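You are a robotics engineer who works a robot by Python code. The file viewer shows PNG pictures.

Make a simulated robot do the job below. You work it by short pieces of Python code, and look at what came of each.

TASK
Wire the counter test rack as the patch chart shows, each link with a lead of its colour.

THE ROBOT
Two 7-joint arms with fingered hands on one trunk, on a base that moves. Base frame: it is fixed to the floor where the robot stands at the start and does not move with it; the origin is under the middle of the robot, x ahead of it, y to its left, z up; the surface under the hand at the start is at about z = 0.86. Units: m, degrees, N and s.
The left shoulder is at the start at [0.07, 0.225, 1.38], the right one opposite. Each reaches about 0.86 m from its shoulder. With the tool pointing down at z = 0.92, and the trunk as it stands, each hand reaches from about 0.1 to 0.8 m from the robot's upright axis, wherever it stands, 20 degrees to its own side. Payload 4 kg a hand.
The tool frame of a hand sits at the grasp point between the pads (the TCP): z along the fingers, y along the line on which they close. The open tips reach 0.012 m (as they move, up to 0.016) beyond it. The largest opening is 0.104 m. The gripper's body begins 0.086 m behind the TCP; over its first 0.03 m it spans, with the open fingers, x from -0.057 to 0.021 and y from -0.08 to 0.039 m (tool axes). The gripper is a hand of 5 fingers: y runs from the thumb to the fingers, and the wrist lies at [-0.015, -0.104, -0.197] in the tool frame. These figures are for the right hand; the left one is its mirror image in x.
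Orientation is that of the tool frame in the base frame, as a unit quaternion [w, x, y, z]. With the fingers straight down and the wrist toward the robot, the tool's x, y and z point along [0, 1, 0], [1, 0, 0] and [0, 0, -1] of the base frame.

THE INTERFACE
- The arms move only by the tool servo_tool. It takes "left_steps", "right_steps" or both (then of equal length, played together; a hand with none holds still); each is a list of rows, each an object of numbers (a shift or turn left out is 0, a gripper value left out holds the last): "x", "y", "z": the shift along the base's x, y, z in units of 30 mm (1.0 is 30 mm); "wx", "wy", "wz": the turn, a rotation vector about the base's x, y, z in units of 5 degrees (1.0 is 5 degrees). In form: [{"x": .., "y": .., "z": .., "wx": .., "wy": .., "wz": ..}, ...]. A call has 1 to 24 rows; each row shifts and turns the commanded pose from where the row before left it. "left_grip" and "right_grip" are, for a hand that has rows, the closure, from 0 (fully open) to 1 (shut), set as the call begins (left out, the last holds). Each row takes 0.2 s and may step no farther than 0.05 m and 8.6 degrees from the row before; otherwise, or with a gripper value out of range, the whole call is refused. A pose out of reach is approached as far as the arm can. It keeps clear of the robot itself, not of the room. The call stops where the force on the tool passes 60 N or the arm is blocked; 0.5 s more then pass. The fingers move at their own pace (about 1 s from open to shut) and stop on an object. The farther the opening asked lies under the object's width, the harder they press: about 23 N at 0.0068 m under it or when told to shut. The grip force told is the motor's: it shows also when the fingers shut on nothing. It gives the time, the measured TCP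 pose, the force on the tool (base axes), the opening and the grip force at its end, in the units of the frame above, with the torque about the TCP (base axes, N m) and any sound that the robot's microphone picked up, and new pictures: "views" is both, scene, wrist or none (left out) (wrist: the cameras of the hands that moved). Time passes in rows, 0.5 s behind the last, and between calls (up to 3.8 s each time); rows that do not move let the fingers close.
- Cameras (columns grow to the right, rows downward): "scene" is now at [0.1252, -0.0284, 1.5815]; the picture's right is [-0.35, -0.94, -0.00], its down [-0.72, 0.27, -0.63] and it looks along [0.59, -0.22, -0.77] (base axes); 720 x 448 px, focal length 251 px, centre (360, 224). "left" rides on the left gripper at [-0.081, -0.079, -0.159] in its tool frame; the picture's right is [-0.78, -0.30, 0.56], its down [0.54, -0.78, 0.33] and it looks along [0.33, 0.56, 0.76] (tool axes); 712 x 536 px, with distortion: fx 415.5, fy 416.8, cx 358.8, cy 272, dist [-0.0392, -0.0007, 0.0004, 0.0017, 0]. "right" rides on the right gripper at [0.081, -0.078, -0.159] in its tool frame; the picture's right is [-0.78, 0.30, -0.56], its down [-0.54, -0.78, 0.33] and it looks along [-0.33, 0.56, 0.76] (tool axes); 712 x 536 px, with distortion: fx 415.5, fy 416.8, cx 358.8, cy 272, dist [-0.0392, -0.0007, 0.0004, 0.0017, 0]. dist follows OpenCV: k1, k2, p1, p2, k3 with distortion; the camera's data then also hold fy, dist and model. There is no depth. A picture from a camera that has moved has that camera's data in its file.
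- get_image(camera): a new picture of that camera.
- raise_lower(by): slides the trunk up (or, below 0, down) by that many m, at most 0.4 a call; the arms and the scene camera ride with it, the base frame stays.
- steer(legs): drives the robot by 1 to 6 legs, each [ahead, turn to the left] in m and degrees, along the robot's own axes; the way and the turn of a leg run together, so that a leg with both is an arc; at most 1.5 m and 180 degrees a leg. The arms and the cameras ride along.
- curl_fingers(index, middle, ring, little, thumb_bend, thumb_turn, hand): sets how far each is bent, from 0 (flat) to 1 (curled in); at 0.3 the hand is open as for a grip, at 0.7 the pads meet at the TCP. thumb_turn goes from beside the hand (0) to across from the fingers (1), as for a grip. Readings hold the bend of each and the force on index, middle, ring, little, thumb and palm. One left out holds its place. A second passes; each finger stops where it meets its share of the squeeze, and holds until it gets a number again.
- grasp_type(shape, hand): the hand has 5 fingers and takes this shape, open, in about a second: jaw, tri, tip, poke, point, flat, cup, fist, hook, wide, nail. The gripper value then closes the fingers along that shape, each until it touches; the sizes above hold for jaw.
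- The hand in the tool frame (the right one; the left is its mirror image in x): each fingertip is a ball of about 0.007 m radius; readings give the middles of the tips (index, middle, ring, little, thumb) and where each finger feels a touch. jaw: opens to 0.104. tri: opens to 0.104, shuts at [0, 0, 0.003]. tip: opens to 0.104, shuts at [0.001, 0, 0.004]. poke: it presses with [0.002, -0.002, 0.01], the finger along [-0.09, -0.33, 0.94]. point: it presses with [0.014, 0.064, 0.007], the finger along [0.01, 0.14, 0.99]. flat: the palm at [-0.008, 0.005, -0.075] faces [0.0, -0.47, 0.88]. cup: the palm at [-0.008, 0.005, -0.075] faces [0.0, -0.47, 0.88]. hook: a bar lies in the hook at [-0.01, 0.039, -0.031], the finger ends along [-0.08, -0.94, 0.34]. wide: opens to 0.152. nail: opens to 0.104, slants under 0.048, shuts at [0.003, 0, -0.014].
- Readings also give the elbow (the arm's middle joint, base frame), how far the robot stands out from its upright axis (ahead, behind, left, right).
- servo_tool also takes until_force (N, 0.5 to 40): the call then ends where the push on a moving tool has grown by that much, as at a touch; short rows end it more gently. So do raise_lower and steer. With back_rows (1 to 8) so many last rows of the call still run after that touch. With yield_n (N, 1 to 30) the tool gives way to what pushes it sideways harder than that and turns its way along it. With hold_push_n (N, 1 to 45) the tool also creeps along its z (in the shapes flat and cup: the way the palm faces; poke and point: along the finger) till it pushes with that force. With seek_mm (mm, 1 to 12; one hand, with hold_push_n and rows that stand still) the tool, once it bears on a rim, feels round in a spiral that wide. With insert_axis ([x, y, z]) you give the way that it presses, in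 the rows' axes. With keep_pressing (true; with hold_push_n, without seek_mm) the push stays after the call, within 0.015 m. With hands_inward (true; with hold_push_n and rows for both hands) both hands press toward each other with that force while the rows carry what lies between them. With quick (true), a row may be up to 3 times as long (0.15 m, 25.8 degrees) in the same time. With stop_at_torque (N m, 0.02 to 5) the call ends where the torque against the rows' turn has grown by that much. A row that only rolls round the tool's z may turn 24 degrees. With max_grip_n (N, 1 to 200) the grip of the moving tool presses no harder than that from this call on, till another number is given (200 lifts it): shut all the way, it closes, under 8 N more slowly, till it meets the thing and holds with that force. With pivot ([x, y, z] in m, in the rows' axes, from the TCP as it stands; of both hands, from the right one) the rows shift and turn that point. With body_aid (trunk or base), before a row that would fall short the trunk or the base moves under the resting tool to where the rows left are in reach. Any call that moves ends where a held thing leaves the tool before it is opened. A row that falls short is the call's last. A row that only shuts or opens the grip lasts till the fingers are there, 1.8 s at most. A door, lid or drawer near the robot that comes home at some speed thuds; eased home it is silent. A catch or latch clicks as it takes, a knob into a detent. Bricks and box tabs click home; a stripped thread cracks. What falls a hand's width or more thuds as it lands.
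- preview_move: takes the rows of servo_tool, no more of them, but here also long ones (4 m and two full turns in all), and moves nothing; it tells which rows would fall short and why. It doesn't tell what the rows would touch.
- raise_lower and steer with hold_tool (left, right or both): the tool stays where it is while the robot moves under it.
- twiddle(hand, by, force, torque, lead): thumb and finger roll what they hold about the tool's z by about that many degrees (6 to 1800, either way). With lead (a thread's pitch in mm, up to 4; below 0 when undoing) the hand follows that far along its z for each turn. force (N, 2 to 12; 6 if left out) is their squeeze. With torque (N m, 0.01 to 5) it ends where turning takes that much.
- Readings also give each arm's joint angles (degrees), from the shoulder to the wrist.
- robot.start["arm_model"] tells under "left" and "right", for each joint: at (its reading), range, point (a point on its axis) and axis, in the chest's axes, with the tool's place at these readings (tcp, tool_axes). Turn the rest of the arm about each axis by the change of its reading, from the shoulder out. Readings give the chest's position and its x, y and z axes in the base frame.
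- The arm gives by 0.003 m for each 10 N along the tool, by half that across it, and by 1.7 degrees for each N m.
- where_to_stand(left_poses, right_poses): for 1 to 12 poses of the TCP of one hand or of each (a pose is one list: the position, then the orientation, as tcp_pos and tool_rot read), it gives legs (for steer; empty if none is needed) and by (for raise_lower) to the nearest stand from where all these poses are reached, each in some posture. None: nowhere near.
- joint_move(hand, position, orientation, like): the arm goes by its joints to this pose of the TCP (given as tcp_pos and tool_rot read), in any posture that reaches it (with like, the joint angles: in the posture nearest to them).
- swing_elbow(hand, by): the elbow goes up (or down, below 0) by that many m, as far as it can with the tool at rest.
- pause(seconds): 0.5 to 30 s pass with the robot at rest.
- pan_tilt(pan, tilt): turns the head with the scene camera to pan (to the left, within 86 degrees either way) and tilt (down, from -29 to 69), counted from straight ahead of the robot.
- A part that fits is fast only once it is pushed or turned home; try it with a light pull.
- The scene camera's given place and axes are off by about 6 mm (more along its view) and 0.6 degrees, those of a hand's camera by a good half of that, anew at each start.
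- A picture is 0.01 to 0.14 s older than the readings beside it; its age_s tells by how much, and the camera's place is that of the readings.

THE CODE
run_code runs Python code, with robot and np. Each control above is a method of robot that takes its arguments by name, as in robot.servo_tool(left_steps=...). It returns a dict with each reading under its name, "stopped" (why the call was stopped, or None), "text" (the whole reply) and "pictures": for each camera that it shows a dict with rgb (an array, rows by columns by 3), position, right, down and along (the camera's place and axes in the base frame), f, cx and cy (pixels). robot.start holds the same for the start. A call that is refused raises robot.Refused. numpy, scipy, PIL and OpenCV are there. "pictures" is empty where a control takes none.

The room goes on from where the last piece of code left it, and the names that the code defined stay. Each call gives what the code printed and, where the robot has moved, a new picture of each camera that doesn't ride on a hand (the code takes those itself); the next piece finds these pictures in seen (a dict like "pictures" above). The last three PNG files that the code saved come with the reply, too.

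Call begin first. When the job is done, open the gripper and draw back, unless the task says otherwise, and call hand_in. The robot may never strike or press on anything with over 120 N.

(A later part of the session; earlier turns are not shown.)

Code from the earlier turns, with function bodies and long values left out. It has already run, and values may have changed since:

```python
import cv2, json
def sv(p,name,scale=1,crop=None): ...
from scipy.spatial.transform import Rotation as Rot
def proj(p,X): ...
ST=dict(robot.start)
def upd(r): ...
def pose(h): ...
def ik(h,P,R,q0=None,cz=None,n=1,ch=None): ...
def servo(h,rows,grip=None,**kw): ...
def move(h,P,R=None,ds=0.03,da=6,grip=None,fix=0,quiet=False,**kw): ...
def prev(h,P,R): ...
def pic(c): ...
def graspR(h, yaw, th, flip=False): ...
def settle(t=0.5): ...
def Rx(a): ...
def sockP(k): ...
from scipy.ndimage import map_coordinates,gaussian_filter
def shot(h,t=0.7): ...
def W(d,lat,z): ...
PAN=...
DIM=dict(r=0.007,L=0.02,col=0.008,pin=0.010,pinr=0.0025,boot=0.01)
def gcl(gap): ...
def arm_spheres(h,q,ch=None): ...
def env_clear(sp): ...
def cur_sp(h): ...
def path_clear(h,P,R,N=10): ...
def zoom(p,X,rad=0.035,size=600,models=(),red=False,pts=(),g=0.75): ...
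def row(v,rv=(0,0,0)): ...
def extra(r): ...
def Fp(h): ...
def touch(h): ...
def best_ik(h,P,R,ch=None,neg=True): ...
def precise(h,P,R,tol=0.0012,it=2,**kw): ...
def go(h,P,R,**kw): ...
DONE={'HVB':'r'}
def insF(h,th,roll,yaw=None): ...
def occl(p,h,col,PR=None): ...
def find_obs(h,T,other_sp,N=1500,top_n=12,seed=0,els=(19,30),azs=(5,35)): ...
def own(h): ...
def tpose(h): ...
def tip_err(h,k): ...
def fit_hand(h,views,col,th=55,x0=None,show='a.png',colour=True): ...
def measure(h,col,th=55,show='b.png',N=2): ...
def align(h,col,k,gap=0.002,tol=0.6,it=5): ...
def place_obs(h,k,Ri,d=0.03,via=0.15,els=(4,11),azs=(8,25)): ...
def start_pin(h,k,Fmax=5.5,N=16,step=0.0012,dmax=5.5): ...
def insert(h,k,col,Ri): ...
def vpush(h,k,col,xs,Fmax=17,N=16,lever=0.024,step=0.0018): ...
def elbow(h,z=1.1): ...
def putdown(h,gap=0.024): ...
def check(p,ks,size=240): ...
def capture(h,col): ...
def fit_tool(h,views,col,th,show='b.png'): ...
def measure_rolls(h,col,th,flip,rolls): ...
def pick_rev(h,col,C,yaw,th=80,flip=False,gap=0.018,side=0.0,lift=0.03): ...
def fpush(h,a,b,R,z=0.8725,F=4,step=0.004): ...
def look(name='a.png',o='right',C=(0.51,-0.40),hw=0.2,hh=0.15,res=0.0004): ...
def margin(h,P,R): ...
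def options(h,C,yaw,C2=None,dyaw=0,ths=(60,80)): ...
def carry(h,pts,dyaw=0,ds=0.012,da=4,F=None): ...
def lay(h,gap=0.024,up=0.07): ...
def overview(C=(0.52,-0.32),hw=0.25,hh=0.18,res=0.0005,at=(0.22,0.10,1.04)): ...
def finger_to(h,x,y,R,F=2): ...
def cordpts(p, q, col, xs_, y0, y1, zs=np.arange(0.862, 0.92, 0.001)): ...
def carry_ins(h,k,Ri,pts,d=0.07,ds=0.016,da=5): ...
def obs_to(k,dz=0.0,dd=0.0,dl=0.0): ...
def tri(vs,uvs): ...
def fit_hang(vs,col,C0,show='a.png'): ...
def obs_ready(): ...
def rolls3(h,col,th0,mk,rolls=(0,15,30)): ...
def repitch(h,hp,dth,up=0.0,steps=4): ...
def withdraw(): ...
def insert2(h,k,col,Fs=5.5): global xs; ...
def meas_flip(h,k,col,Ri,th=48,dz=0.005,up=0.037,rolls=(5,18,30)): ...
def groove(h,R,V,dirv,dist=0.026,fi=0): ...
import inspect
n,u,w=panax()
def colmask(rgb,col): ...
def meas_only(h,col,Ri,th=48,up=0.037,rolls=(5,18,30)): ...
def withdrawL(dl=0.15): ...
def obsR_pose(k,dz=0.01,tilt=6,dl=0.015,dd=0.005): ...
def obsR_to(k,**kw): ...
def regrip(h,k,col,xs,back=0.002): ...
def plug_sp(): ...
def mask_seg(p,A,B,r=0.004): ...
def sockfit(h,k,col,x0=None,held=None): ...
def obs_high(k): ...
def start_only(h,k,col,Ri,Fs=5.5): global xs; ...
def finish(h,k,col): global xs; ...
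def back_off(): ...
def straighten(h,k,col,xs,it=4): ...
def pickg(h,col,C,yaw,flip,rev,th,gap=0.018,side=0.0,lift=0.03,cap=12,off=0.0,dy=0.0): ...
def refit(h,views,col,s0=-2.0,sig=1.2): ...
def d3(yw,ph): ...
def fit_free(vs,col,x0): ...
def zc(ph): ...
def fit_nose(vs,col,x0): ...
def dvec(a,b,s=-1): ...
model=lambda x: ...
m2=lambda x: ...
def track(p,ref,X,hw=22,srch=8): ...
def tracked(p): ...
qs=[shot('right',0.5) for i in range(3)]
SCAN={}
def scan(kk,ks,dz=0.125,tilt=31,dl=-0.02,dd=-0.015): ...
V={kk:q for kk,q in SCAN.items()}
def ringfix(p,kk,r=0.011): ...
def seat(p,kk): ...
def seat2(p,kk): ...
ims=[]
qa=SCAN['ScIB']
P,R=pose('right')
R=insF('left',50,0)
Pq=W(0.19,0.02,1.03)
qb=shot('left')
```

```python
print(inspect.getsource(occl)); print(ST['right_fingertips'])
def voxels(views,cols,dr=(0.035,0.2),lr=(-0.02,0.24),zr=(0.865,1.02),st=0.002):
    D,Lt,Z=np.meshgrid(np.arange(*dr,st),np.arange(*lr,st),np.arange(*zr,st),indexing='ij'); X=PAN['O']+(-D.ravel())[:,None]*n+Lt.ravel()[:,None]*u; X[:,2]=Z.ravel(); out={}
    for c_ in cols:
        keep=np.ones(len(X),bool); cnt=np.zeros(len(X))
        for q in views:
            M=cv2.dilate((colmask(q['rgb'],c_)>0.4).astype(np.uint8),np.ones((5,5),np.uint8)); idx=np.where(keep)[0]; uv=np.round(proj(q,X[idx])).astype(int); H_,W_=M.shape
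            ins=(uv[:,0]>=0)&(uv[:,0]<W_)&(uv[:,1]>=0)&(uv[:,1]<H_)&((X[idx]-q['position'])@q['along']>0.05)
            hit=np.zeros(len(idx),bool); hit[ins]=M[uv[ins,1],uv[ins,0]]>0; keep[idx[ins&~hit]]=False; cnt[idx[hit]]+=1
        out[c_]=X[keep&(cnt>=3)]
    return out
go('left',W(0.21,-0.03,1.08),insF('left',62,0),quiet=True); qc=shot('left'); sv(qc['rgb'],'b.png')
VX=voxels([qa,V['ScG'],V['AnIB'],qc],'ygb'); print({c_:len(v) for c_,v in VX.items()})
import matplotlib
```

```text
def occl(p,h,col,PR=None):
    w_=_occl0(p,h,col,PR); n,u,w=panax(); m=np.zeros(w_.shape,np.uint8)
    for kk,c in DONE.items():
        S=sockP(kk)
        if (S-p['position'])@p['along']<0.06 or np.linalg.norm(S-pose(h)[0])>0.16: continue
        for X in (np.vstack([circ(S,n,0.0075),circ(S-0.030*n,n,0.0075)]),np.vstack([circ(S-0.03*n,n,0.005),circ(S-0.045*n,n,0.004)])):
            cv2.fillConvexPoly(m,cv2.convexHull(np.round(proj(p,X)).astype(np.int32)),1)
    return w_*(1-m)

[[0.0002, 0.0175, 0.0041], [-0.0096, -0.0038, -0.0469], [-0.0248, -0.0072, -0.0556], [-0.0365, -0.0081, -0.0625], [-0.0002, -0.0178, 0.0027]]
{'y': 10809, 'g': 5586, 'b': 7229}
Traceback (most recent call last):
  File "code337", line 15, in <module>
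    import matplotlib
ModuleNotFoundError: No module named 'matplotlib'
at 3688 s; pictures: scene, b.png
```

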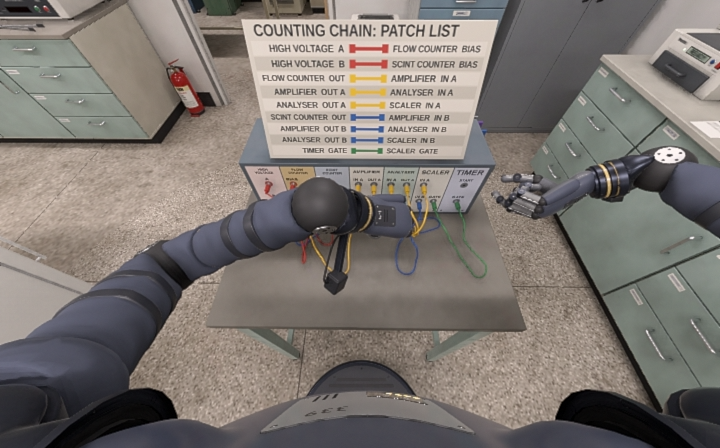

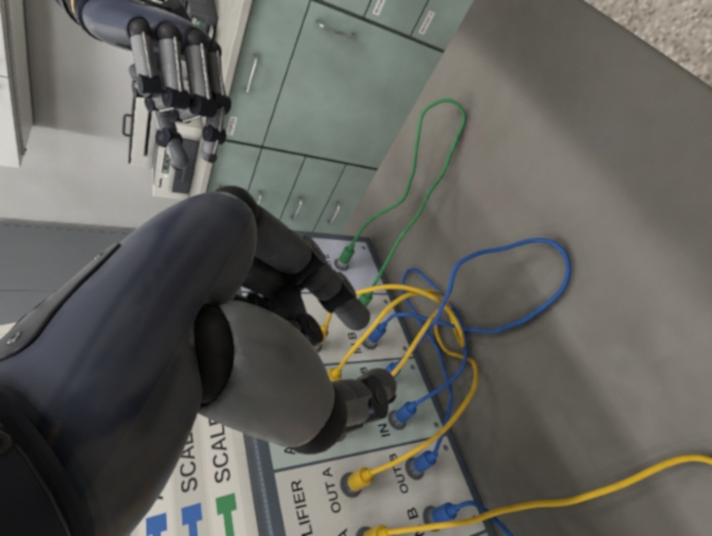

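```python
go('left',W(0.17,-0.13,1.10),graspR('left',-25,45,True),quiet=True); qc=shot('left'); sv(qc['rgb'],'b.png'); print(ST['left_joint angles'])
VX=voxels([qa,V['ScG'],V['AnIB'],qc],'ygb'); print({c_:len(v) for c_,v in VX.items()})
def dlz(X): X=np.atleast_2d(X); return np.c_[-(X-PAN['O'])@n,(X-PAN['O'])@u,X[:,2]]
def draw3(extra=()):
    S=2000; CL_={'y':(230,190,0),'g':(0,170,60),'b':(40,90,230)}; out=[]
    for ax,(f,wd,ht) in enumerate(((lambda a:(a[1]+0.03,a[0]),0.28,0.21),(lambda a:(a[1]+0.03,1.07-a[2]),0.28,0.21),(lambda a:(a[0],1.07-a[2]),0.21,0.21))):
        im=np.full((int(ht*S),int(wd*S),3),255,np.uint8)
        for g in np.arange(0,0.3,0.05):
            cv2.line(im,(int((g+(0.03 if ax<2 else 0))*S),0),(int((g+(0.03 if ax<2 else 0))*S),1000),(215,215,215),1); y_=g if ax==0 else g+0.02; cv2.line(im,(0,int(y_*S)),(1000,int(y_*S)),(215,215,215),1)
        for c_,X in VX.items():
            for a in dlz(X): x_,y_=f(a); cv2.circle(im,(int(x_*S),int(y_*S)),2,CL_[c_],-1)
        for kk in DONE:
            for dd in (0.007,0.014,0.021,0.028):
                x_,y_=f(dlz(sockP(kk)-dd*n)[0]); cv2.circle(im,(int(x_*S),int(y_*S)),13,CL_.get(DONE[kk],(200,0,0)),1)
        for c,r in extra: x_,y_=f(dlz(c)[0]); cv2.circle(im,(int(x_*S),int(y_*S)),int(r*S),(0,0,0),1)
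        out.append(im); out.append(np.zeros((int(ht*S),3,3),np.uint8))
    return np.hstack(out)
sv(draw3(),'a.png')
```

```text
left at [ 0.5388 -0.1837  1.101 ] err 4.7mm 0.5deg F [-0.4, 1.2, 0.7] q [46.9, 48.9, -56.2, 129.8, 62.3, -50.6, -52.4]
[46.9, 48.8, -56.2, 129.8, 62.2, -50.7, -52.2]
{'y': 14749, 'g': 6582, 'b': 8468}
at 3691 s; pictures: scene, b.png, a.png
```

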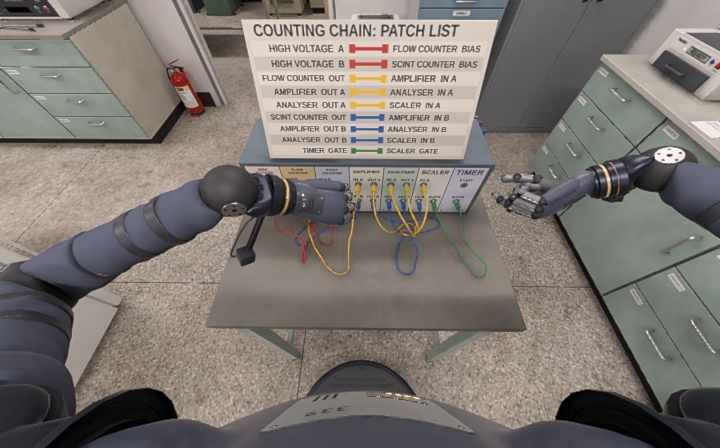

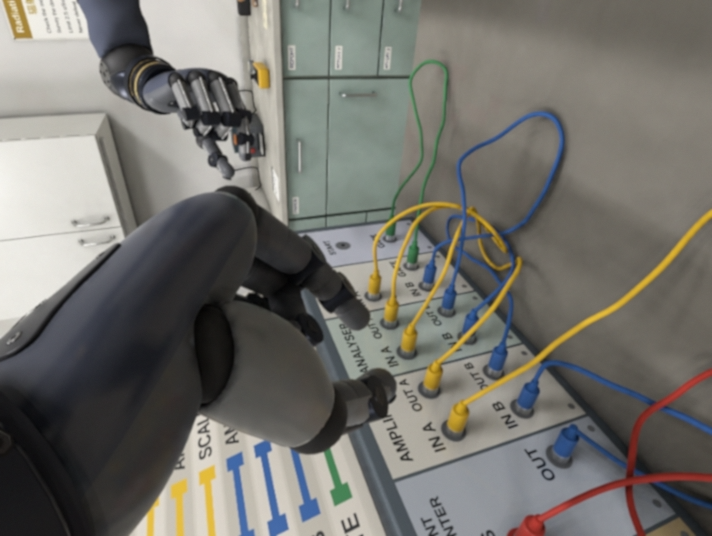

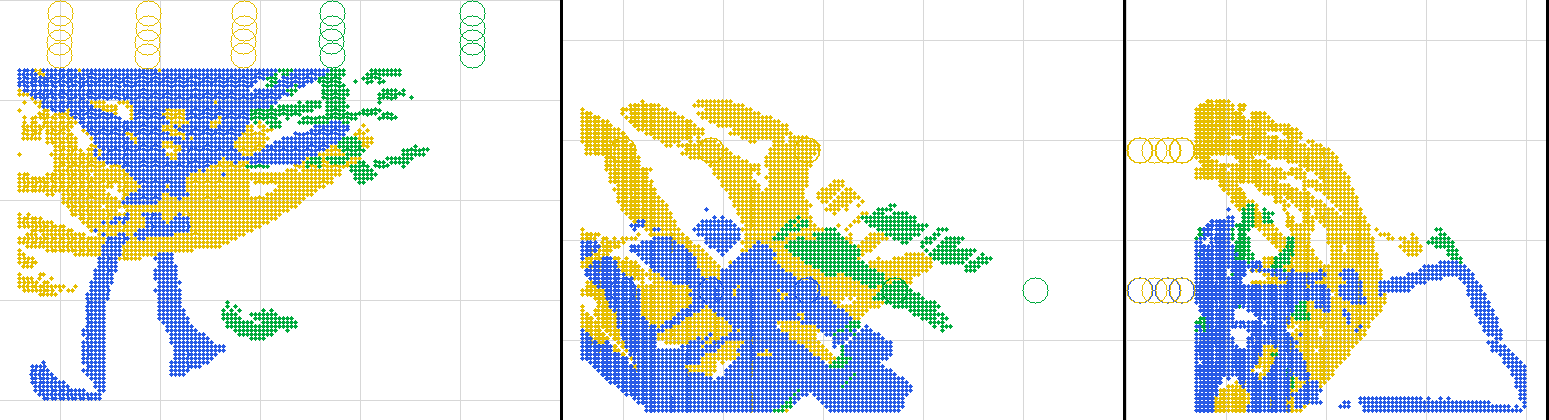

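```python
def ends(q,kk):
    col_=DONE[kk]; S=sockP(kk); v=q['position']-S; v=v-(v@n)*n; v/=np.linalg.norm(v); t=np.cross(n,v); M=cv2.GaussianBlur(colmask(q['rgb'],col_),(0,0),0.5)
    ds=np.arange(0.002,0.018,0.0001); out=[]
    for a in np.radians([-25,0,25]):
        e=np.cos(a)*v+np.sin(a)*t; U=proj(q,S+0.0066*e-ds[:,None]*n); m=map_coordinates(M,U[:,::-1].T,order=1); out.append(ds[np.argmax(m>0.5*m[-20:].mean())])
    return round(float(np.median(out)*1000),1)
for name,q,ks in (('qa',qa,['ScG','ScIB','AnOB','AnIB']),('ScG',V['ScG'],['TG','ScG','ScIB','AnOB']),('qs',qs[-1],['ScG','ScIB','AnOB'])):
    print(name,[(kk,np.round(ringfix(q,kk)[1],2).tolist(),ends(q,kk)) for kk in ks])
sv(np.hstack([zoom(qa,sockP(kk)-0.006*n,rad=0.015,size=400)[0] for kk in ('ScG','ScIB','AnOB')]),'a.png')
```

```text
qa [('ScG', [1.61, 1.8, 1.35], 8.2), ('ScIB', [1.91, 1.5, 1.2], 9.4), ('AnOB', [1.78, 1.35, 1.05], 8.5), ('AnIB', [1.73, 1.05, 0.75], 8.5)]
ScG [('TG', [1.67, -0.6, -0.0], 7.8), ('ScG', [2.18, -0.3, -0.0], 8.0), ('ScIB', [2.18, -0.45, -0.3], 9.1), ('AnOB', [1.89, -0.15, -0.15], 8.3)]
qs [('ScG', [2.08, 1.2, 0.15], 8.9), ('ScIB', [2.15, 1.65, 0.45], 9.9), ('AnOB', [1.76, 1.5, 0.3], 9.2)]
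at 3691 s; pictures: a.png
```

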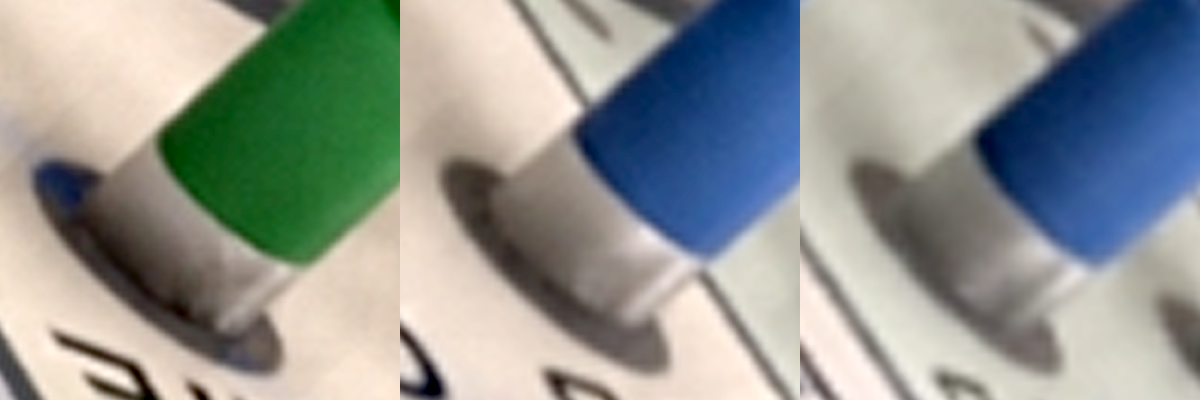

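```python
P,R=pose('right'); print(P,ST['right_joint angles'],env_clear(cur_sp('right')))
r=upd(robot.grasp_type(shape='point',hand='right')); print(ST['right_fingertips'],DIM)
qh=shot('left'); P,R=pose('right'); 
HS=[((-0.012,0.015,-0.045),0.028),((-0.035,0.01,-0.056),0.028),((0.005,-0.025,-0.042),0.025),((-0.02,-0.01,-0.085),0.05),((-0.01,0.04,-0.085),0.028),((-0.017,-0.05,-0.13),0.045),((-0.015,-0.104,-0.197),0.055),((0.085,-0.085,-0.168),0.035)]
tipI=np.array(ST['right_fingertips'][0]); fdir=np.array([0.01,0.14,0.99]); FS=[(tipI-fdir*t,0.009) for t in (0.012,0.025,0.04,0.055,0.07)]
im,_=zoom(qh,P+R@np.array([0,0.0,-0.06]),rad=0.12,size=600); hw=qh['f']*0.12/np.dot(P+R@np.array([0,0.0,-0.06])-qh['position'],qh['along']); uv0=proj(qh,P+R@np.array([0,0.0,-0.06]))
for c,rr in HS[:6]+FS:
    X=P+R@np.array(c); uv=(proj(qh,X)-uv0+hw)*300/hw; cv2.circle(im,(int(uv[0]),int(uv[1])),int(qh['f']*rr/np.dot(X-qh['position'],qh['along'])*300/hw),(255,0,255),1)
sv(im,'a.png')
```

```text
[ 0.5314 -0.5282  1.1257] [42.8, 79.2, -51.9, 97.9, -37.4, 65.5, -13.2] 0.11712801228040298
[[0.0144, 0.0661, -0.0026], [-0.0098, -0.0074, -0.0519], [-0.0247, -0.011, -0.0568], [-0.0377, -0.0108, -0.0605], [0.018, 0.033, -0.0269]] {'r': 0.0066, 'L': 0.02, 'col': 0.008, 'pin': 0.01, 'pinr': 0.0025, 'boot': 0.01}
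at 3693 s; pictures: scene, a.png
```

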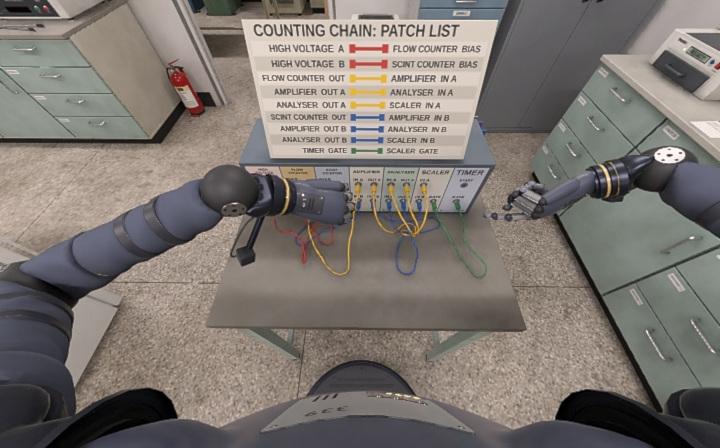

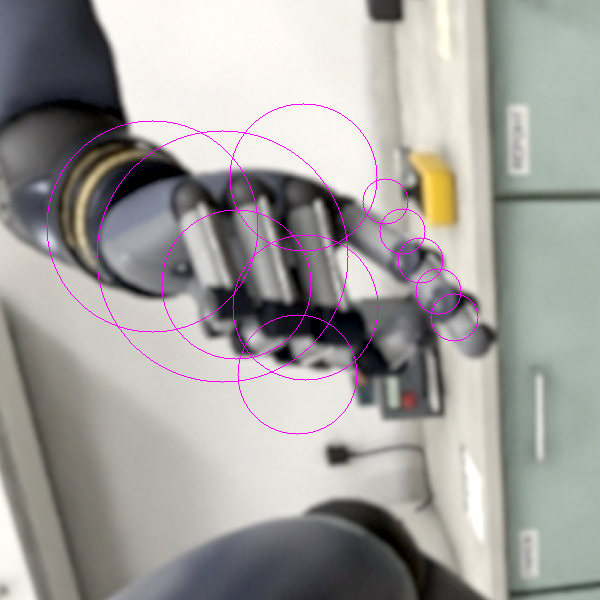

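```python
settle(1.0); ft=np.array(ST['right_fingertips']); print(ft); tipI=ft[0]
mcp=np.array([0.009,0.032,-0.078]); FS=[(tipI-fdir*0.014,0.009),(tipI-fdir*0.028,0.011)]+[((tipI-fdir*0.028)*(1-t)+mcp*t,0.013) for t in (0.3,0.65,1.0)]
HS=[((-0.012,0.015,-0.045),0.026),((-0.035,0.01,-0.056),0.026),(ft[4],0.012),((0.012,0.0,-0.042),0.025),((-0.02,-0.01,-0.085),0.05),((-0.017,-0.05,-0.13),0.045),((-0.015,-0.104,-0.197),0.055),((0.085,-0.085,-0.168),0.035)]
def poly(pts,r=0.004):
    pts=[W(*p_) for p_ in pts]; return [(a+(b-a)*t,r) for a,b in zip(pts[:-1],pts[1:]) for t in np.linspace(0,1,5)]
OB=[(sockP(kk)-dd*n,rr) for kk in DONE if kk!='ScIB' for dd,rr in ((0.007,0.007),(0.016,0.007),(0.024,0.007),(0.036,0.004))]
OB+=poly([(0.04,0.092,0.995),(0.075,0.095,0.99),(0.105,0.092,0.965),(0.12,0.08,0.93),(0.11,0.06,0.895)],0.008)
OB+=poly([(0.04,0.044,0.995),(0.085,0.055,0.98),(0.12,0.07,0.94)],0.008)+poly([(0.04,0.136,0.925),(0.08,0.145,0.915),(0.14,0.17,0.90),(0.24,0.21,0.875)],0.007)+poly([(0.04,0.206,0.925),(0.08,0.215,0.915),(0.14,0.22,0.90),(0.24,0.26,0.875)],0.007)
OB+=poly([(0.04,0.044,0.925),(0.12,0.05,0.93),(0.16,0.07,0.935),(0.2,0.06,0.89)],0.007)
OC=np.array([o[0] for o in OB]); OR_=np.array([o[1] for o in OB])
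def clr(P,R):
    sp=[(P+R@np.array(c),r) for c,r in HS+FS]; C_=np.array([s[0] for s in sp]); r_=np.array([s[1] for s in sp])
    return min((np.linalg.norm(C_[:,None]-OC[None],axis=2)-r_[:,None]-OR_[None]).min(),env_clear(sp)),sp
S=sockP('ScIB'); cand=[]
for inc in (35,45,55):
    for phi in (20,30,40,50,60):
        e=np.cos(np.radians(phi))*u+np.sin(np.radians(phi))*w; f=np.cos(np.radians(inc))*n-np.sin(np.radians(inc))*e; T=S-0.035*n+0.0105*e
        R0_=Rot.align_vectors([f],[fdir])[0].as_matrix()
        for ro in range(0,360,15):
            R=Rot.from_rotvec(f*np.radians(ro)).as_matrix()@R0_; P=T-R@tipI; c,sp=clr(P,R)
            if c>0.008: cand.append((c,inc,phi,ro,P,R,T,e,f))
cand.sort(key=lambda t:-t[0]); print(len(cand)); good=[]
for t in cand[:70]:
    m,q=best_ik('right',t[4],t[5],neg=False)
    if m is not None and m>12:
        ec=env_clear(arm_spheres('right',q))
        if ec>0.02: good.append(t+(q,)); print(round(t[0],3),t[1:4],round(m),np.round(q),round(ec,3))
```

```text
[[ 0.0143  0.0619  0.0003]
 [-0.0095 -0.0065 -0.0579]
 [-0.0249 -0.01   -0.0613]
 [-0.0375 -0.0096 -0.0662]
 [ 0.0181  0.0316 -0.0276]]
1
at 3694 s; pictures: scene
```

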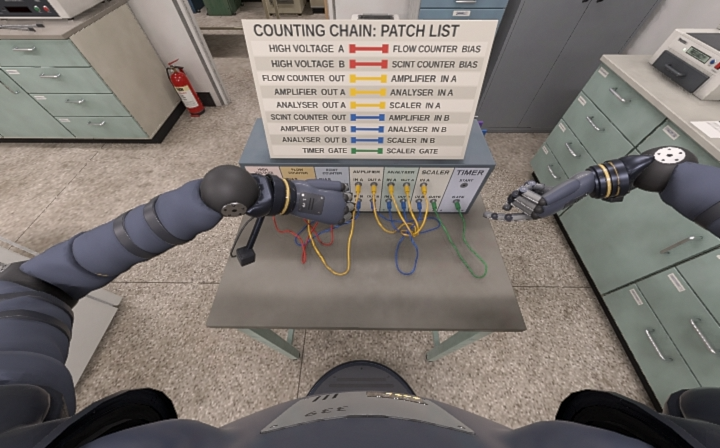

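```python
def clr2(P,R,s):
    sp=[(P+R@(np.array(c)*[s,1,1]),r) for c,r in HS+FS]; C_=np.array([x_[0] for x_ in sp]); r_=np.array([x_[1] for x_ in sp])
    D=np.linalg.norm(C_[:,None]-OC[None],axis=2)-r_[:,None]-OR_[None]; return D.min(),env_clear(sp),sp
cand=[]
for hh,s in (('right',1),('left',-1)):
    for inc in (10,20,30,40,50,60):
        for phi in (0,15,30,45,60):
            e2=np.cos(np.radians(phi))*u+np.sin(np.radians(phi))*w; f=np.cos(np.radians(inc))*n-np.sin(np.radians(inc))*e2
            e=np.cos(np.radians(max(phi,25)))*u+np.sin(np.radians(max(phi,25)))*w; T=S-0.035*n+0.0105*e
            R0_=Rot.align_vectors([f],[fdir*[s,1,1]])[0].as_matrix()
            for ro in range(0,360,15):
                R=Rot.from_rotvec(f*np.radians(ro)).as_matrix()@R0_; P=T-R@(tipI*[s,1,1]); c,ec,sp=clr2(P,R,s)
                if c>0.0 and ec>0.012: cand.append((c,hh,inc,phi,ro,P,R,T,e,f,ec))
cand.sort(key=lambda t:-t[0]); print(len(cand)); good=[]
for t in cand[:120]:
    m,q=best_ik(t[1],t[5],t[6],neg=False)
    if m is not None and m>8:
        ec=env_clear(arm_spheres(t[1],q))
        if ec>0.012: good.append(t+(q,)); print(round(t[0],3),round(t[10],3),t[1:5],round(m),np.round(q),round(ec,3))
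```

```text
68
0.003 0.034 ('right', 10, 30, 345) 45 [  18.   53.  -48.   99.   50.    0. -110.] 0.016
0.002 0.04 ('right', 10, 45, 345) 44 [  14.   51.  -42.  100.   51.   -5. -111.] 0.016
0.001 0.027 ('right', 10, 15, 345) 47 [  19.   54.  -51.   97.   48.    5. -108.] 0.017
0.001 0.039 ('right', 20, 0, 345) 50 [ 39.  59. -75.  94.  35.  13. -98.] 0.012
0.001 0.04 ('right', 10, 60, 345) 43 [  10.   47.  -35.  101.   49.  -10. -110.] 0.017
at 3694 s; pictures: none, as the robot has not moved
```

```python
nh=4*(len(DONE)-1); names_=['fing2','fing4','thumbtip','thumb','palm','base','wrist','cam','d1','d2','p1','p2','mcp']
def clr3(P,R,s):
    sp=[(P+R@(np.array(c)*[s,1,1]),r) for c,r in HS+FS]; C_=np.array([x_[0] for x_ in sp]); r_=np.array([x_[1] for x_ in sp])
    D=np.linalg.norm(C_[:,None]-OC[None],axis=2)-r_[:,None]-OR_[None]; Hd=D[:,:nh]; So=D[:,nh:]; i,j=np.unravel_index(So.argmin(),So.shape)
    return Hd.min(),So.min(),names_[Hd.min(1).argmin()],names_[i],np.round(dlz(OC[nh+j])[0],3),env_clear(sp),sp
cand=[]
for hh,s in (('right',1),):
    for inc in (10,20,30,40,50,60):
        for phi in (0,15,30,45,60):
            e2=np.cos(np.radians(phi))*u+np.sin(np.radians(phi))*w; f=np.cos(np.radians(inc))*n-np.sin(np.radians(inc))*e2
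            e=np.cos(np.radians(max(phi,35)))*u+np.sin(np.radians(max(phi,35)))*w; T=S-0.035*n+0.0105*e
            R0_=Rot.align_vectors([f],[fdir*[s,1,1]])[0].as_matrix()
            for ro in range(0,360,15):
                R=Rot.from_rotvec(f*np.radians(ro)).as_matrix()@R0_; P=T-R@(tipI*[s,1,1]); o=clr3(P,R,s)
                if o[0]>0.007 and o[1]>-0.008 and o[5]>0.015: cand.append((o[1],hh,inc,phi,ro,P,R,T,e,f,o))
cand.sort(key=lambda t:-t[0]); print(len(cand)); good=[]
for t in cand[:140]:
    m,q=best_ik(t[1],t[5],t[6],neg=False)
    if m is not None and m>8:
        ec=env_clear(arm_spheres(t[1],q))
        if ec>0.012: good.append(t+(q,)); o=t[10]; print(len(good)-1,t[2:5],'hard %.3f %s soft %.3f %s'%(o[0],o[2],o[1],o[3]),o[4],'env %.3f'%o[5],round(m),np.round(q),round(ec,3))
```

```text
49
0 (10, 30, 345) hard 0.015 thumbtip soft 0.003 fing4 [0.075 0.095 0.99 ] env 0.035 45 [  17.   53.  -48.   99.   50.    0. -110.] 0.016
1 (10, 15, 345) hard 0.014 thumbtip soft 0.003 thumbtip [0.06 0.14 0.92] env 0.029 46 [  19.   54.  -51.   98.   48.    4. -109.] 0.017
2 (20, 0, 345) hard 0.011 thumbtip soft 0.003 thumbtip [0.05  0.138 0.923] env 0.039 50 [ 39.  59. -75.  94.  35.  13. -98.] 0.012
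3 (10, 45, 345) hard 0.017 thumbtip soft 0.002 fing4 [0.075 0.095 0.99 ] env 0.040 44 [  14.   51.  -42.  100.   51.   -5. -111.] 0.016
4 (10, 0, 345) hard 0.014 thumbtip soft 0.002 thumbtip [0.06 0.14 0.92] env 0.020 48 [  18.   54.  -51.   96.   45.    8. -108.] 0.018
5 (10, 60, 345) hard 0.019 thumbtip soft 0.001 fing4 [0.075 0.095 0.99 ] env 0.040 43 [  10.   47.  -35.  101.   49.  -10. -110.] 0.017
6 (50, 0, 330) hard 0.008 d2 soft -0.002 p1 [0.06 0.14 0.92] env 0.035 40 [ 10.  17.   5.  93.  70. -72. 131.] 0.023
7 (40, 0, 330) hard 0.013 d2 soft -0.003 fing4 [0.09  0.094 0.978] env 0.037 39 [  68.   59. -108.   96.   31.   10. -118.] 0.018
8 (60, 60, 150) hard 0.017 fing2 soft -0.004 thumb [0.095 0.151 0.911] env 0.033 51 [  8.  45. -32.  93.  90. -11. -42.] 0.019
9 (60, 60, 120) hard 0.010 palm soft -0.005 thumb [0.08  0.145 0.915] env 0.016 63 [ 28.  52. -54.  81. -35.  25.  70.] 0.014
10 (30, 0, 330) hard 0.016 thumbtip soft -0.005 fing4 [0.09  0.094 0.978] env 0.038 46 [  51.   61.  -87.   98.   34.    3. -116.] 0.016
11 (50, 60, 90) hard 0.014 thumbtip soft -0.006 thumb [0.07  0.143 0.918] env 0.019 63 [ 40.  56. -75.  81.   7.  23.  22.] 0.016
12 (60, 60, 180) hard 0.026 d1 soft -0.006 thumb [0.109 0.089 0.956] env 0.033 40 [ -5.  26. -14. 104.  26. -27.  26.] 0.024
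13 (60, 60, 165) hard 0.022 fing2 soft -0.006 fing2 [0.08  0.145 0.915] env 0.033 45 [  2.  40. -26.  99.  37. -14.  17.] 0.021
14 (50, 0, 315) hard 0.008 d2 soft -0.006 fing4 [0.105 0.092 0.965] env 0.035 44 [  4.  21.  -1.  99.  66. -59. 125.] 0.035
15 (20, 0, 330) hard 0.017 thumbtip soft -0.007 fing4 [0.082 0.094 0.984] env 0.039 43 [  28.   57.  -60.  101.   42.   -4. -122.] 0.017
16 (10, 0, 330) hard 0.018 thumbtip soft -0.007 fing4 [0.082 0.094 0.984] env 0.040 41 [  10.   48.  -36.  103.   36.  -10. -119.] 0.02
17 (50, 15, 330) hard 0.010 d2 soft -0.007 fing2 [0.075 0.095 0.99 ] env 0.028 29 [ 15.   8.   9.  96.  51. -86. 138.] 0.015
18 (10, 15, 330) hard 0.018 thumbtip soft -0.007 fing4 [0.082 0.094 0.984] env 0.040 40 [  11.   48.  -37.  104.   36.  -13. -117.] 0.018
19 (10, 30, 330) hard 0.019 thumbtip soft -0.008 fing4 [0.075 0.095 0.99 ] env 0.040 40 [  12.   48.  -37.  104.   36.  -17. -114.] 0.017
at 3694 s; pictures: none, as the robot has not moved
```

```python
t=good[3]; Pp,Rp,Tp,ep,fp,qp=t[5],t[6],t[7],t[8],t[9],t[11]; print(Pp,ep,fp)
WP=[Pp-0.15*n+0.03*u+[0,0,0.12],Pp-0.125*n+0.018*u+[0,0,0.02],Pp-0.06*n+0.014*u+[0,0,0.010],Pp-0.025*n+0.007*u+[0,0,0.006],Pp-0.008*n+0.003*ep]
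for a,b_ in zip(WP[:-1],WP[1:]):
    for s_ in (0,0.33,0.66,1):
        X=a+(b_-a)*s_; o=clr3(X,Rp,1); e_,q_=ik('right',X,Rp,q0=qp)[0]; print('hard %.3f soft %.3f %s env %.3f arm %.3f'%(o[0],o[1],o[3],o[5],env_clear(arm_spheres('right',q_))),np.round(q_))
print(path_clear('right',WP[0],Rp),prev('right',WP[0],Rp).split('\n')[0], np.degrees(np.linalg.norm(Rot.from_matrix(Rp@pose('right')[1].T).as_rotvec())))
```

```text
[ 0.6324 -0.4778  0.9706] [-0.0958 -0.7006  0.7071] [ 0.9924 -0.0117 -0.1228]
hard 0.165 soft 0.118 d1 env 0.160 arm 0.160 [ -62.   86.   21.  138.  123.   19. -169.]
hard 0.148 soft 0.091 d1 env 0.127 arm 0.127 [   8.   85.  -54.  133.  116.   22. -164.]
hard 0.137 soft 0.062 d1 env 0.094 arm 0.094 [ -28.   56.   -7.  127.   45.   -9. -110.]
hard 0.129 soft 0.039 d1 env 0.060 arm 0.060 [ -23.   54.  -15.  121.   44.   -5. -112.]
hard 0.129 soft 0.039 d1 env 0.060 arm 0.060 [ -23.   54.  -15.  121.   44.   -5. -112.]
hard 0.108 soft 0.034 d1 env 0.057 arm 0.057 [ -16.   54.  -19.  118.   45.   -6. -111.]
hard 0.086 soft 0.019 d1 env 0.054 arm 0.054 [ -10.   54.  -24.  115.   46.   -6. -111.]
hard 0.065 soft 0.012 d1 env 0.050 arm 0.050 [  -3.   54.  -29.  111.   47.   -6. -110.]
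hard 0.065 soft 0.012 d1 env 0.050 arm 0.050 [  -3.   54.  -29.  111.   47.   -6. -110.]
hard 0.055 soft 0.009 d2 env 0.049 arm 0.049 [   0.   54.  -31.  109.   48.   -6. -110.]
hard 0.045 soft 0.009 d2 env 0.048 arm 0.048 [   4.   53.  -33.  107.   48.   -6. -110.]
hard 0.036 soft 0.008 p1 env 0.046 arm 0.041 [   7.   53.  -36.  105.   49.   -6. -110.]
hard 0.036 soft 0.008 p1 env 0.046 arm 0.041 [   7.   53.  -36.  105.   49.   -6. -110.]
hard 0.033 soft 0.009 p1 env 0.045 arm 0.036 [   9.   52.  -37.  104.   49.   -6. -110.]
hard 0.030 soft 0.008 fing2 env 0.044 arm 0.030 [  10.   52.  -38.  103.   50.   -5. -111.]
hard 0.024 soft 0.006 fing2 env 0.042 arm 0.024 [  12.   51.  -40.  102.   50.   -5. -111.]
(np.float64(0.116), np.float64(0.206)) every row is in reach 49.68552605688212
at 3694 s; pictures: scene
```

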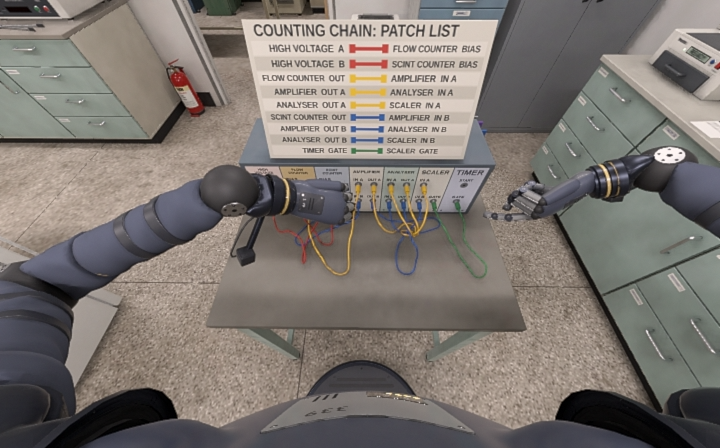

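```python
h='right'
def st_(): q_=np.array(ST['right_joint angles']); print(np.round(dlz(pose(h)[0]+pose(h)[1]@tipI)[0],4),q_,'arm clear %.3f'%env_clear(arm_spheres('right',q_)),ST['right_force'],ST['right_elbow'] if 'right_elbow' in ST else '')
go(h,WP[0],Rp,quiet=True); st_()
go(h,WP[1],Rp,ds=0.02,quiet=True); st_()
qr=shot('right'); ql=shot('left'); sv(qr['rgb'],'a.png'); sv(ql['rgb'],'b.png')
```

```text
[0.1867 0.1301 1.0496] [  52.5   91.8  -96.3  137.6  118.1   22.  -162.2] arm clear 0.160 [-0.2, 0.4, -0.1] [0.0833, -0.7328, 1.3176]
[0.1602 0.1154 0.9531] [  45.    75.9  -99.1  121.3  104.6   30.3 -153.7] arm clear 0.061 [0.6, 0.5, -0.4] [0.1446, -0.7296, 1.2513]
at 3699 s; pictures: scene, a.png, b.png
```

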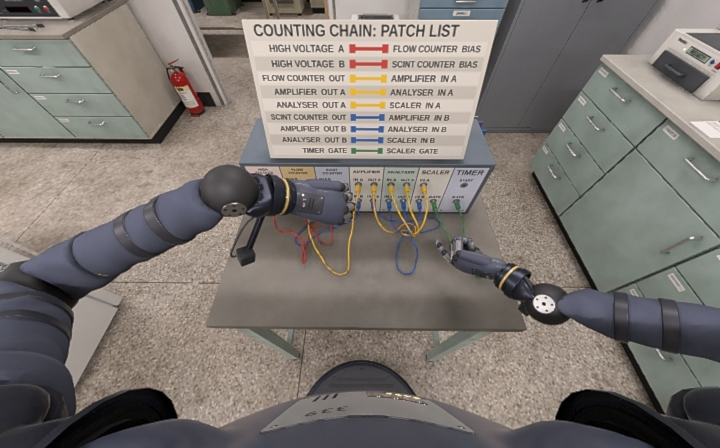

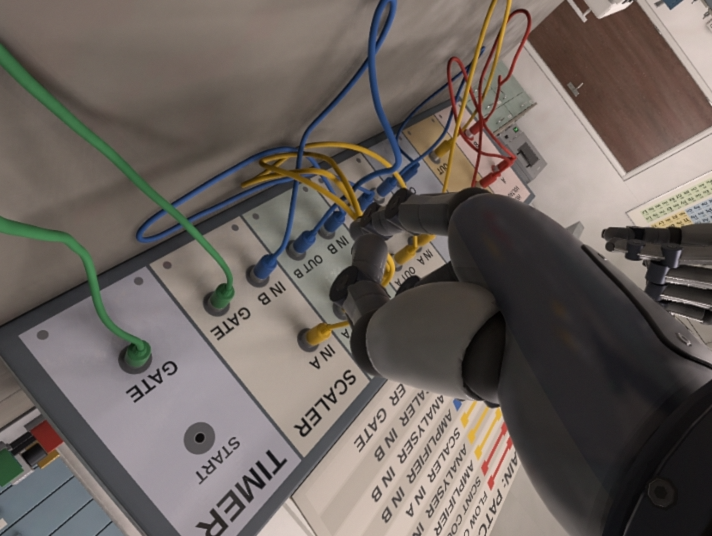

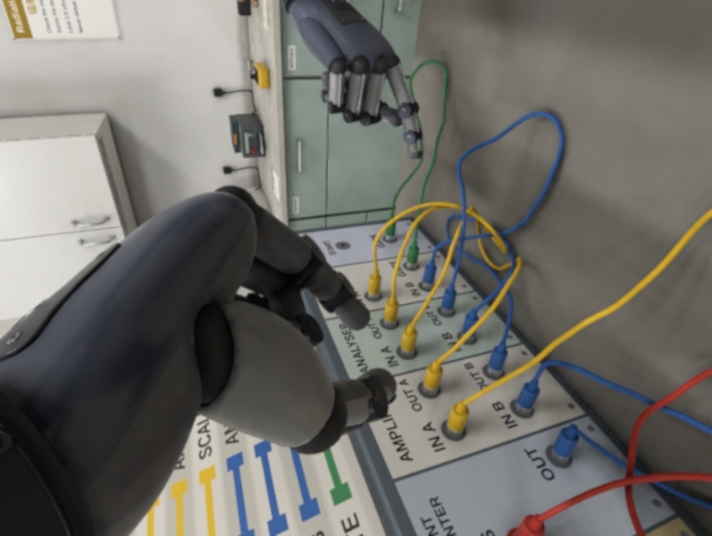

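```python
for X in WP[2:4]:
    r=move(h,X,Rp,ds=0.008,quiet=True,until_force=3); settle(); st_(); print(touch(h))
    if r['stopped']: break
def both():
    qr=shot('right'); ql=shot('left',0.5); P,R=pose(h); Tt=P+R@tipI
    sv(np.hstack([zoom(q,S-0.035*n,rad=0.045,size=480,pts=[Tt],models=[(S-0.0195*n,n)])[0] for q in (qr,ql)]),'a.png'); return qr,ql
qr,ql=both(); sv(ql['rgb'],'b.png')
```

```text
[0.0936 0.1162 0.9436] [  48.3   68.8  -95.4  110.6  104.9   24.2 -148.8] arm clear 0.051 [0.4, -0.5, -0.1] [0.1795, -0.7173, 1.2315]
None
[0.0613 0.1048 0.9391] [  51.8   64.   -96.4  105.4  107.2   22.5 -148.5] arm clear 0.043 [0.0, 0.0, -0.2] [0.2071, -0.7105, 1.2214]
None
at 3706 s; pictures: scene, a.png, b.png
```

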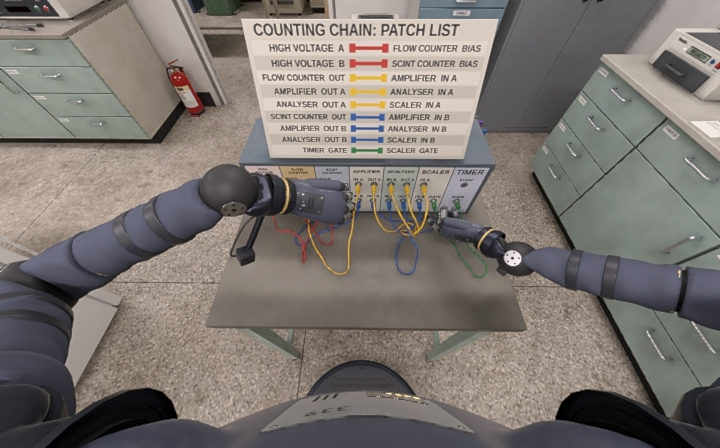

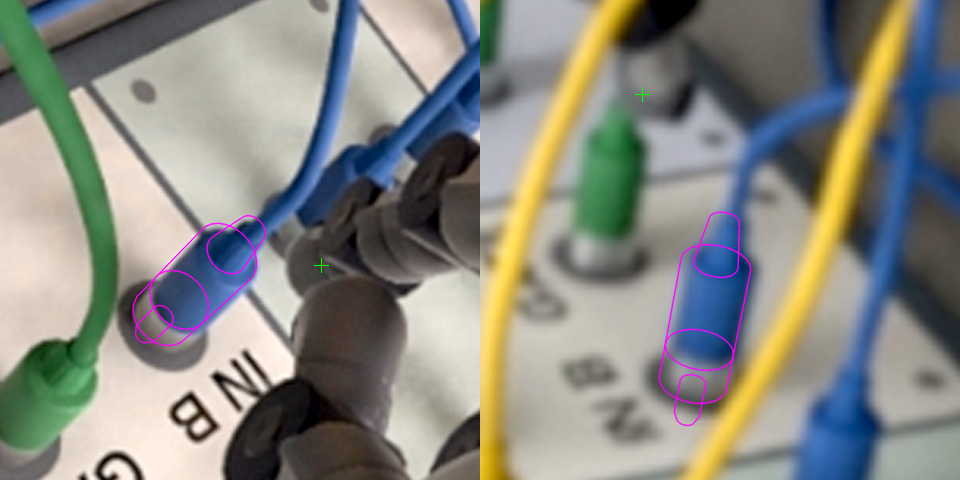

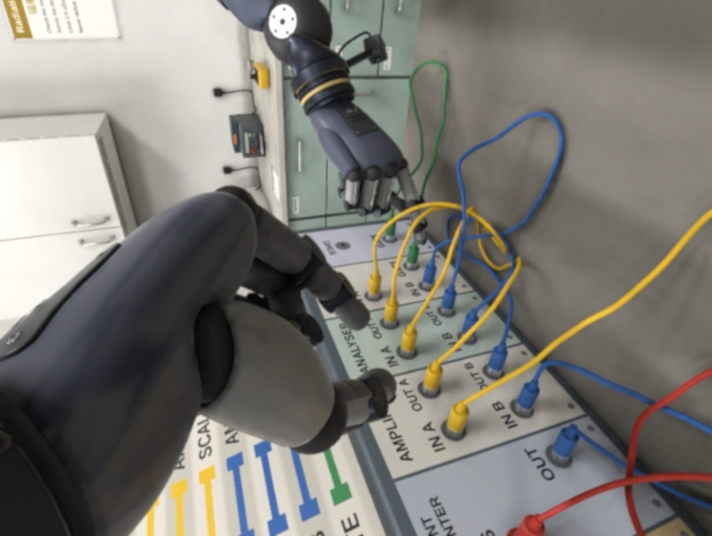

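```python
def tipnow(): P,R=pose(h); return P+R@np.array(ST[h+'_fingertips'][0])
def rel(): v=tipnow()-S; return 'd %.1f r %.1f t %.1f'%(-v@n*1e3,v@ep*1e3,v@np.cross(n,ep)*1e3)
precise(h,S-0.041*n+0.013*ep-Rp@tipI,Rp,tol=0.0008,it=3,ds=0.005); settle(); print(rel(),Fp(h),touch(h))
for i in range(6):
    servo(h,[row(-0.0011*ep)]+[{}]*3); F=np.array(ST[h+'_mean force']); print(rel(),np.round(F@ep,1),touch(h))
    if F@ep>0.9 or (tipnow()-S)@ep<0.0088: break
qr,ql=both()
```

```text
d 42.2 r 12.7 t -0.4 [-0.6  0.1 -0.2] None
d 42.7 r 11.2 t -1.6 -0.1 None
d 41.0 r 10.1 t -1.9 0.3 None
d 41.5 r 9.3 t 0.6 0.0 None
d 40.2 r 9.2 t -0.9 0.3  [[0.0173, 0.0676, 0.0053], -, -, -, -]
d 39.1 r 7.2 t -1.6 0.9  [[0.0152, 0.069, 0.0051], -, -, -, -]
at 3717 s; pictures: scene, a.png
```

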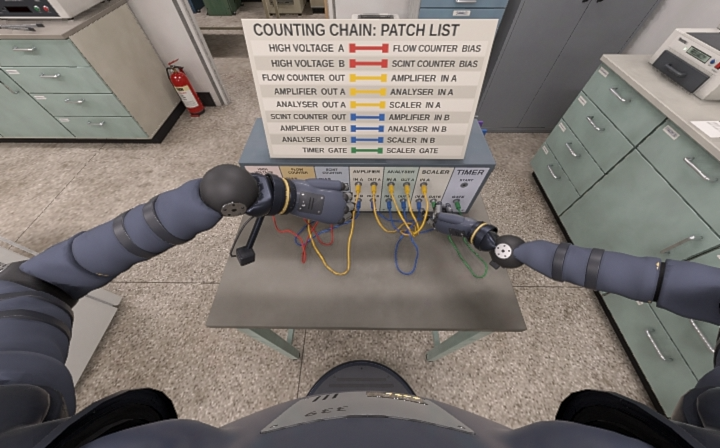

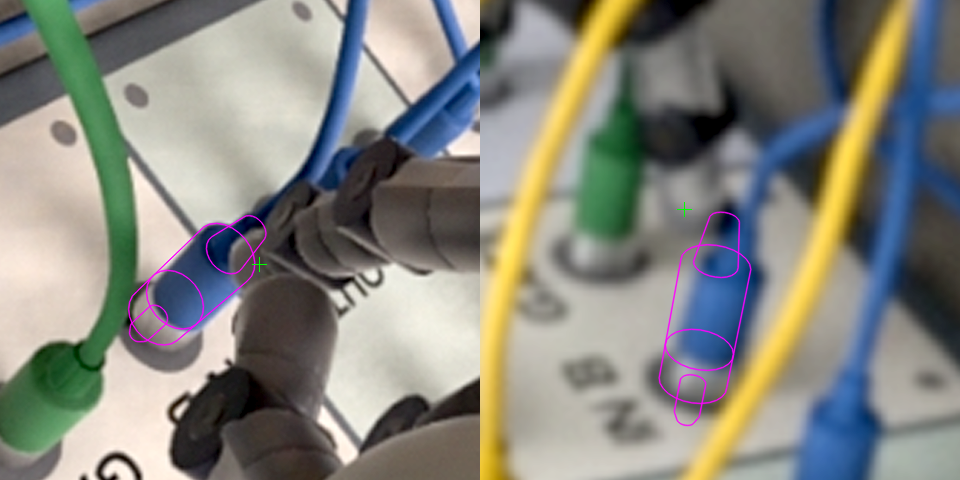

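```python
servo(h,[row(0.001*ep)]+[{}]*3)
for i in range(14):
    r=servo(h,[row(0.0014*n)]+[{}]*3); F=np.array(ST[h+'_mean force']); v=tipnow()-S
    print(rel(),'Fn %.1f Fe %.1f Ft %.1f'%(-F@n,F@ep,F@np.cross(n,ep)),touch(h),extra(r))
    if -F@n>13.5 or r['stopped'] or -v@n<0.030 or v@ep>0.013 or np.linalg.norm(F)>17: break
qr,ql=both()
```

```text
d 41.2 r 7.7 t 0.5 Fn 0.0 Fe 0.3 Ft -0.0 None []
d 38.2 r 7.1 t -1.2 Fn 0.2 Fe -0.3 Ft 0.1 None []
d 36.4 r 9.2 t -1.0 Fn -0.2 Fe -0.2 Ft -0.1 None []
d 34.1 r 8.2 t -0.5 Fn 0.5 Fe 0.2 Ft 0.1 None []
d 34.3 r 8.1 t -0.7 Fn 0.8 Fe 0.7 Ft 0.3  [[0.0151, 0.0684, 0.0049], -, -, -, -] []
d 34.4 r 7.8 t -1.7 Fn 2.3 Fe 1.5 Ft -0.5  [[0.0157, 0.0685, 0.0058], -, -, -, -] []
d 34.0 r 5.5 t -1.2 Fn 4.3 Fe 2.1 Ft 0.3  [[0.0153, 0.069, 0.0044], -, -, -, -] []
d 33.7 r 6.3 t -2.3 Fn 4.8 Fe 1.1 Ft 0.3  [[0.0132, 0.0692, 0.003], -, -, -, -] []
d 34.1 r 5.3 t -1.4 Fn 6.9 Fe 2.1 Ft -0.0  [[0.0138, 0.0675, 0.0046], -, -, -, -] []
d 33.8 r 5.6 t -1.1 Fn 8.8 Fe 2.3 Ft -0.5  [[0.0136, 0.0691, 0.0057], -, -, -, -] []
d 32.9 r 5.1 t -2.5 Fn 10.4 Fe 3.0 Ft -0.4  [[0.015, 0.0677, 0.0051], -, -, -, -] []
d 33.0 r 6.3 t -1.9 Fn 11.0 Fe 2.9 Ft -0.5  [[0.0137, 0.0677, 0.0043], -, -, -, -] []
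d 33.1 r 6.3 t -2.1 Fn 13.3 Fe 4.1 Ft -0.2  [[0.0136, 0.0678, 0.0047], -, -, -, -] []
d 33.2 r 6.0 t -2.5 Fn 15.1 Fe 4.3 Ft -0.7  [[0.0144, 0.0677, 0.0046], -, -, -, -] []
at 3732 s; pictures: scene, a.png
```

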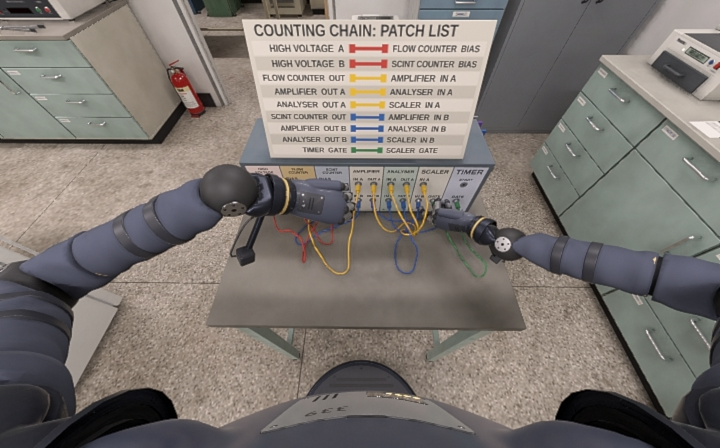

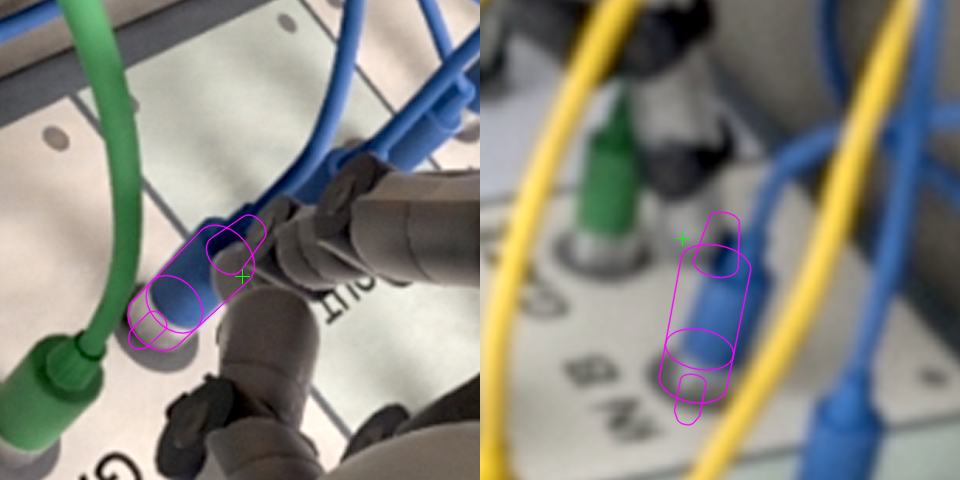

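```python
tv=np.cross(n,ep)
for dv in (0.001*ep,0.001*ep+0.0004*n,0.0008*ep,-0.001*ep):
    r=servo(h,[row(dv)]+[{}]*3); F=np.array(ST[h+'_mean force']); print(rel(),'Fn %.1f Fe %.1f Ft %.1f'%(-F@n,F@ep,F@tv),touch(h),extra(r))
    if F@ep<2.0 and dv@ep>0 and -F@n<8: break
for i in range(10):
    r=servo(h,[row(-0.002*n+0.0002*ep)]+[{}]*2); F=np.array(ST[h+'_mean force'])
    if -F@n<1.0: break
print(rel(),np.round(F,1))
for X in (WP[4]+0.004*ep,WP[3],WP[2],WP[1]):
    r=move(h,X,Rp,ds=0.008,quiet=True,until_force=3)
    if r['stopped']: break
st_()
if not r['stopped']:
    go(h,WP[0],Rp,quiet=True); upd(robot.grasp_type(shape='tip',hand='right')); servo(h,[{}]*4,grip=gcl(0.021),max_grip_n=200); st_()
```

```text
d 32.9 r 6.4 t -1.3 Fn 14.4 Fe 4.3 Ft -0.4  [[0.015, 0.0687, 0.0048], -, -, -, -] []
d 33.2 r 6.5 t -0.9 Fn 14.3 Fe 3.2 Ft -0.2  [[0.0146, 0.0694, 0.0054], -, -, -, -] []
d 32.6 r 9.6 t -2.5 Fn 14.1 Fe 2.4 Ft -0.4  [[0.0152, 0.0678, 0.0046], -, -, -, -] []
d 33.4 r 10.2 t -1.7 Fn 14.9 Fe 2.8 Ft -0.1  [[0.0152, 0.0672, 0.0055], -, -, -, -] []
d 36.1 r 12.0 t -0.3 [-0.1 -0.1  0.1]
[0.1587 0.1162 0.9516] [  44.5   75.7  -98.3  121.3  105.9   30.1 -154.6] arm clear 0.060 [-0.5, -0.3, 0.1] [0.1482, -0.7269, 1.2487]
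[0.1857 0.1285 1.0541] [  49.6   91.8  -92.9  137.9  118.4   22.2 -162.5] arm clear 0.161 [-0.2, 0.0, -0.1] [0.0816, -0.7363, 1.3152]
at 3754 s; pictures: scene
```

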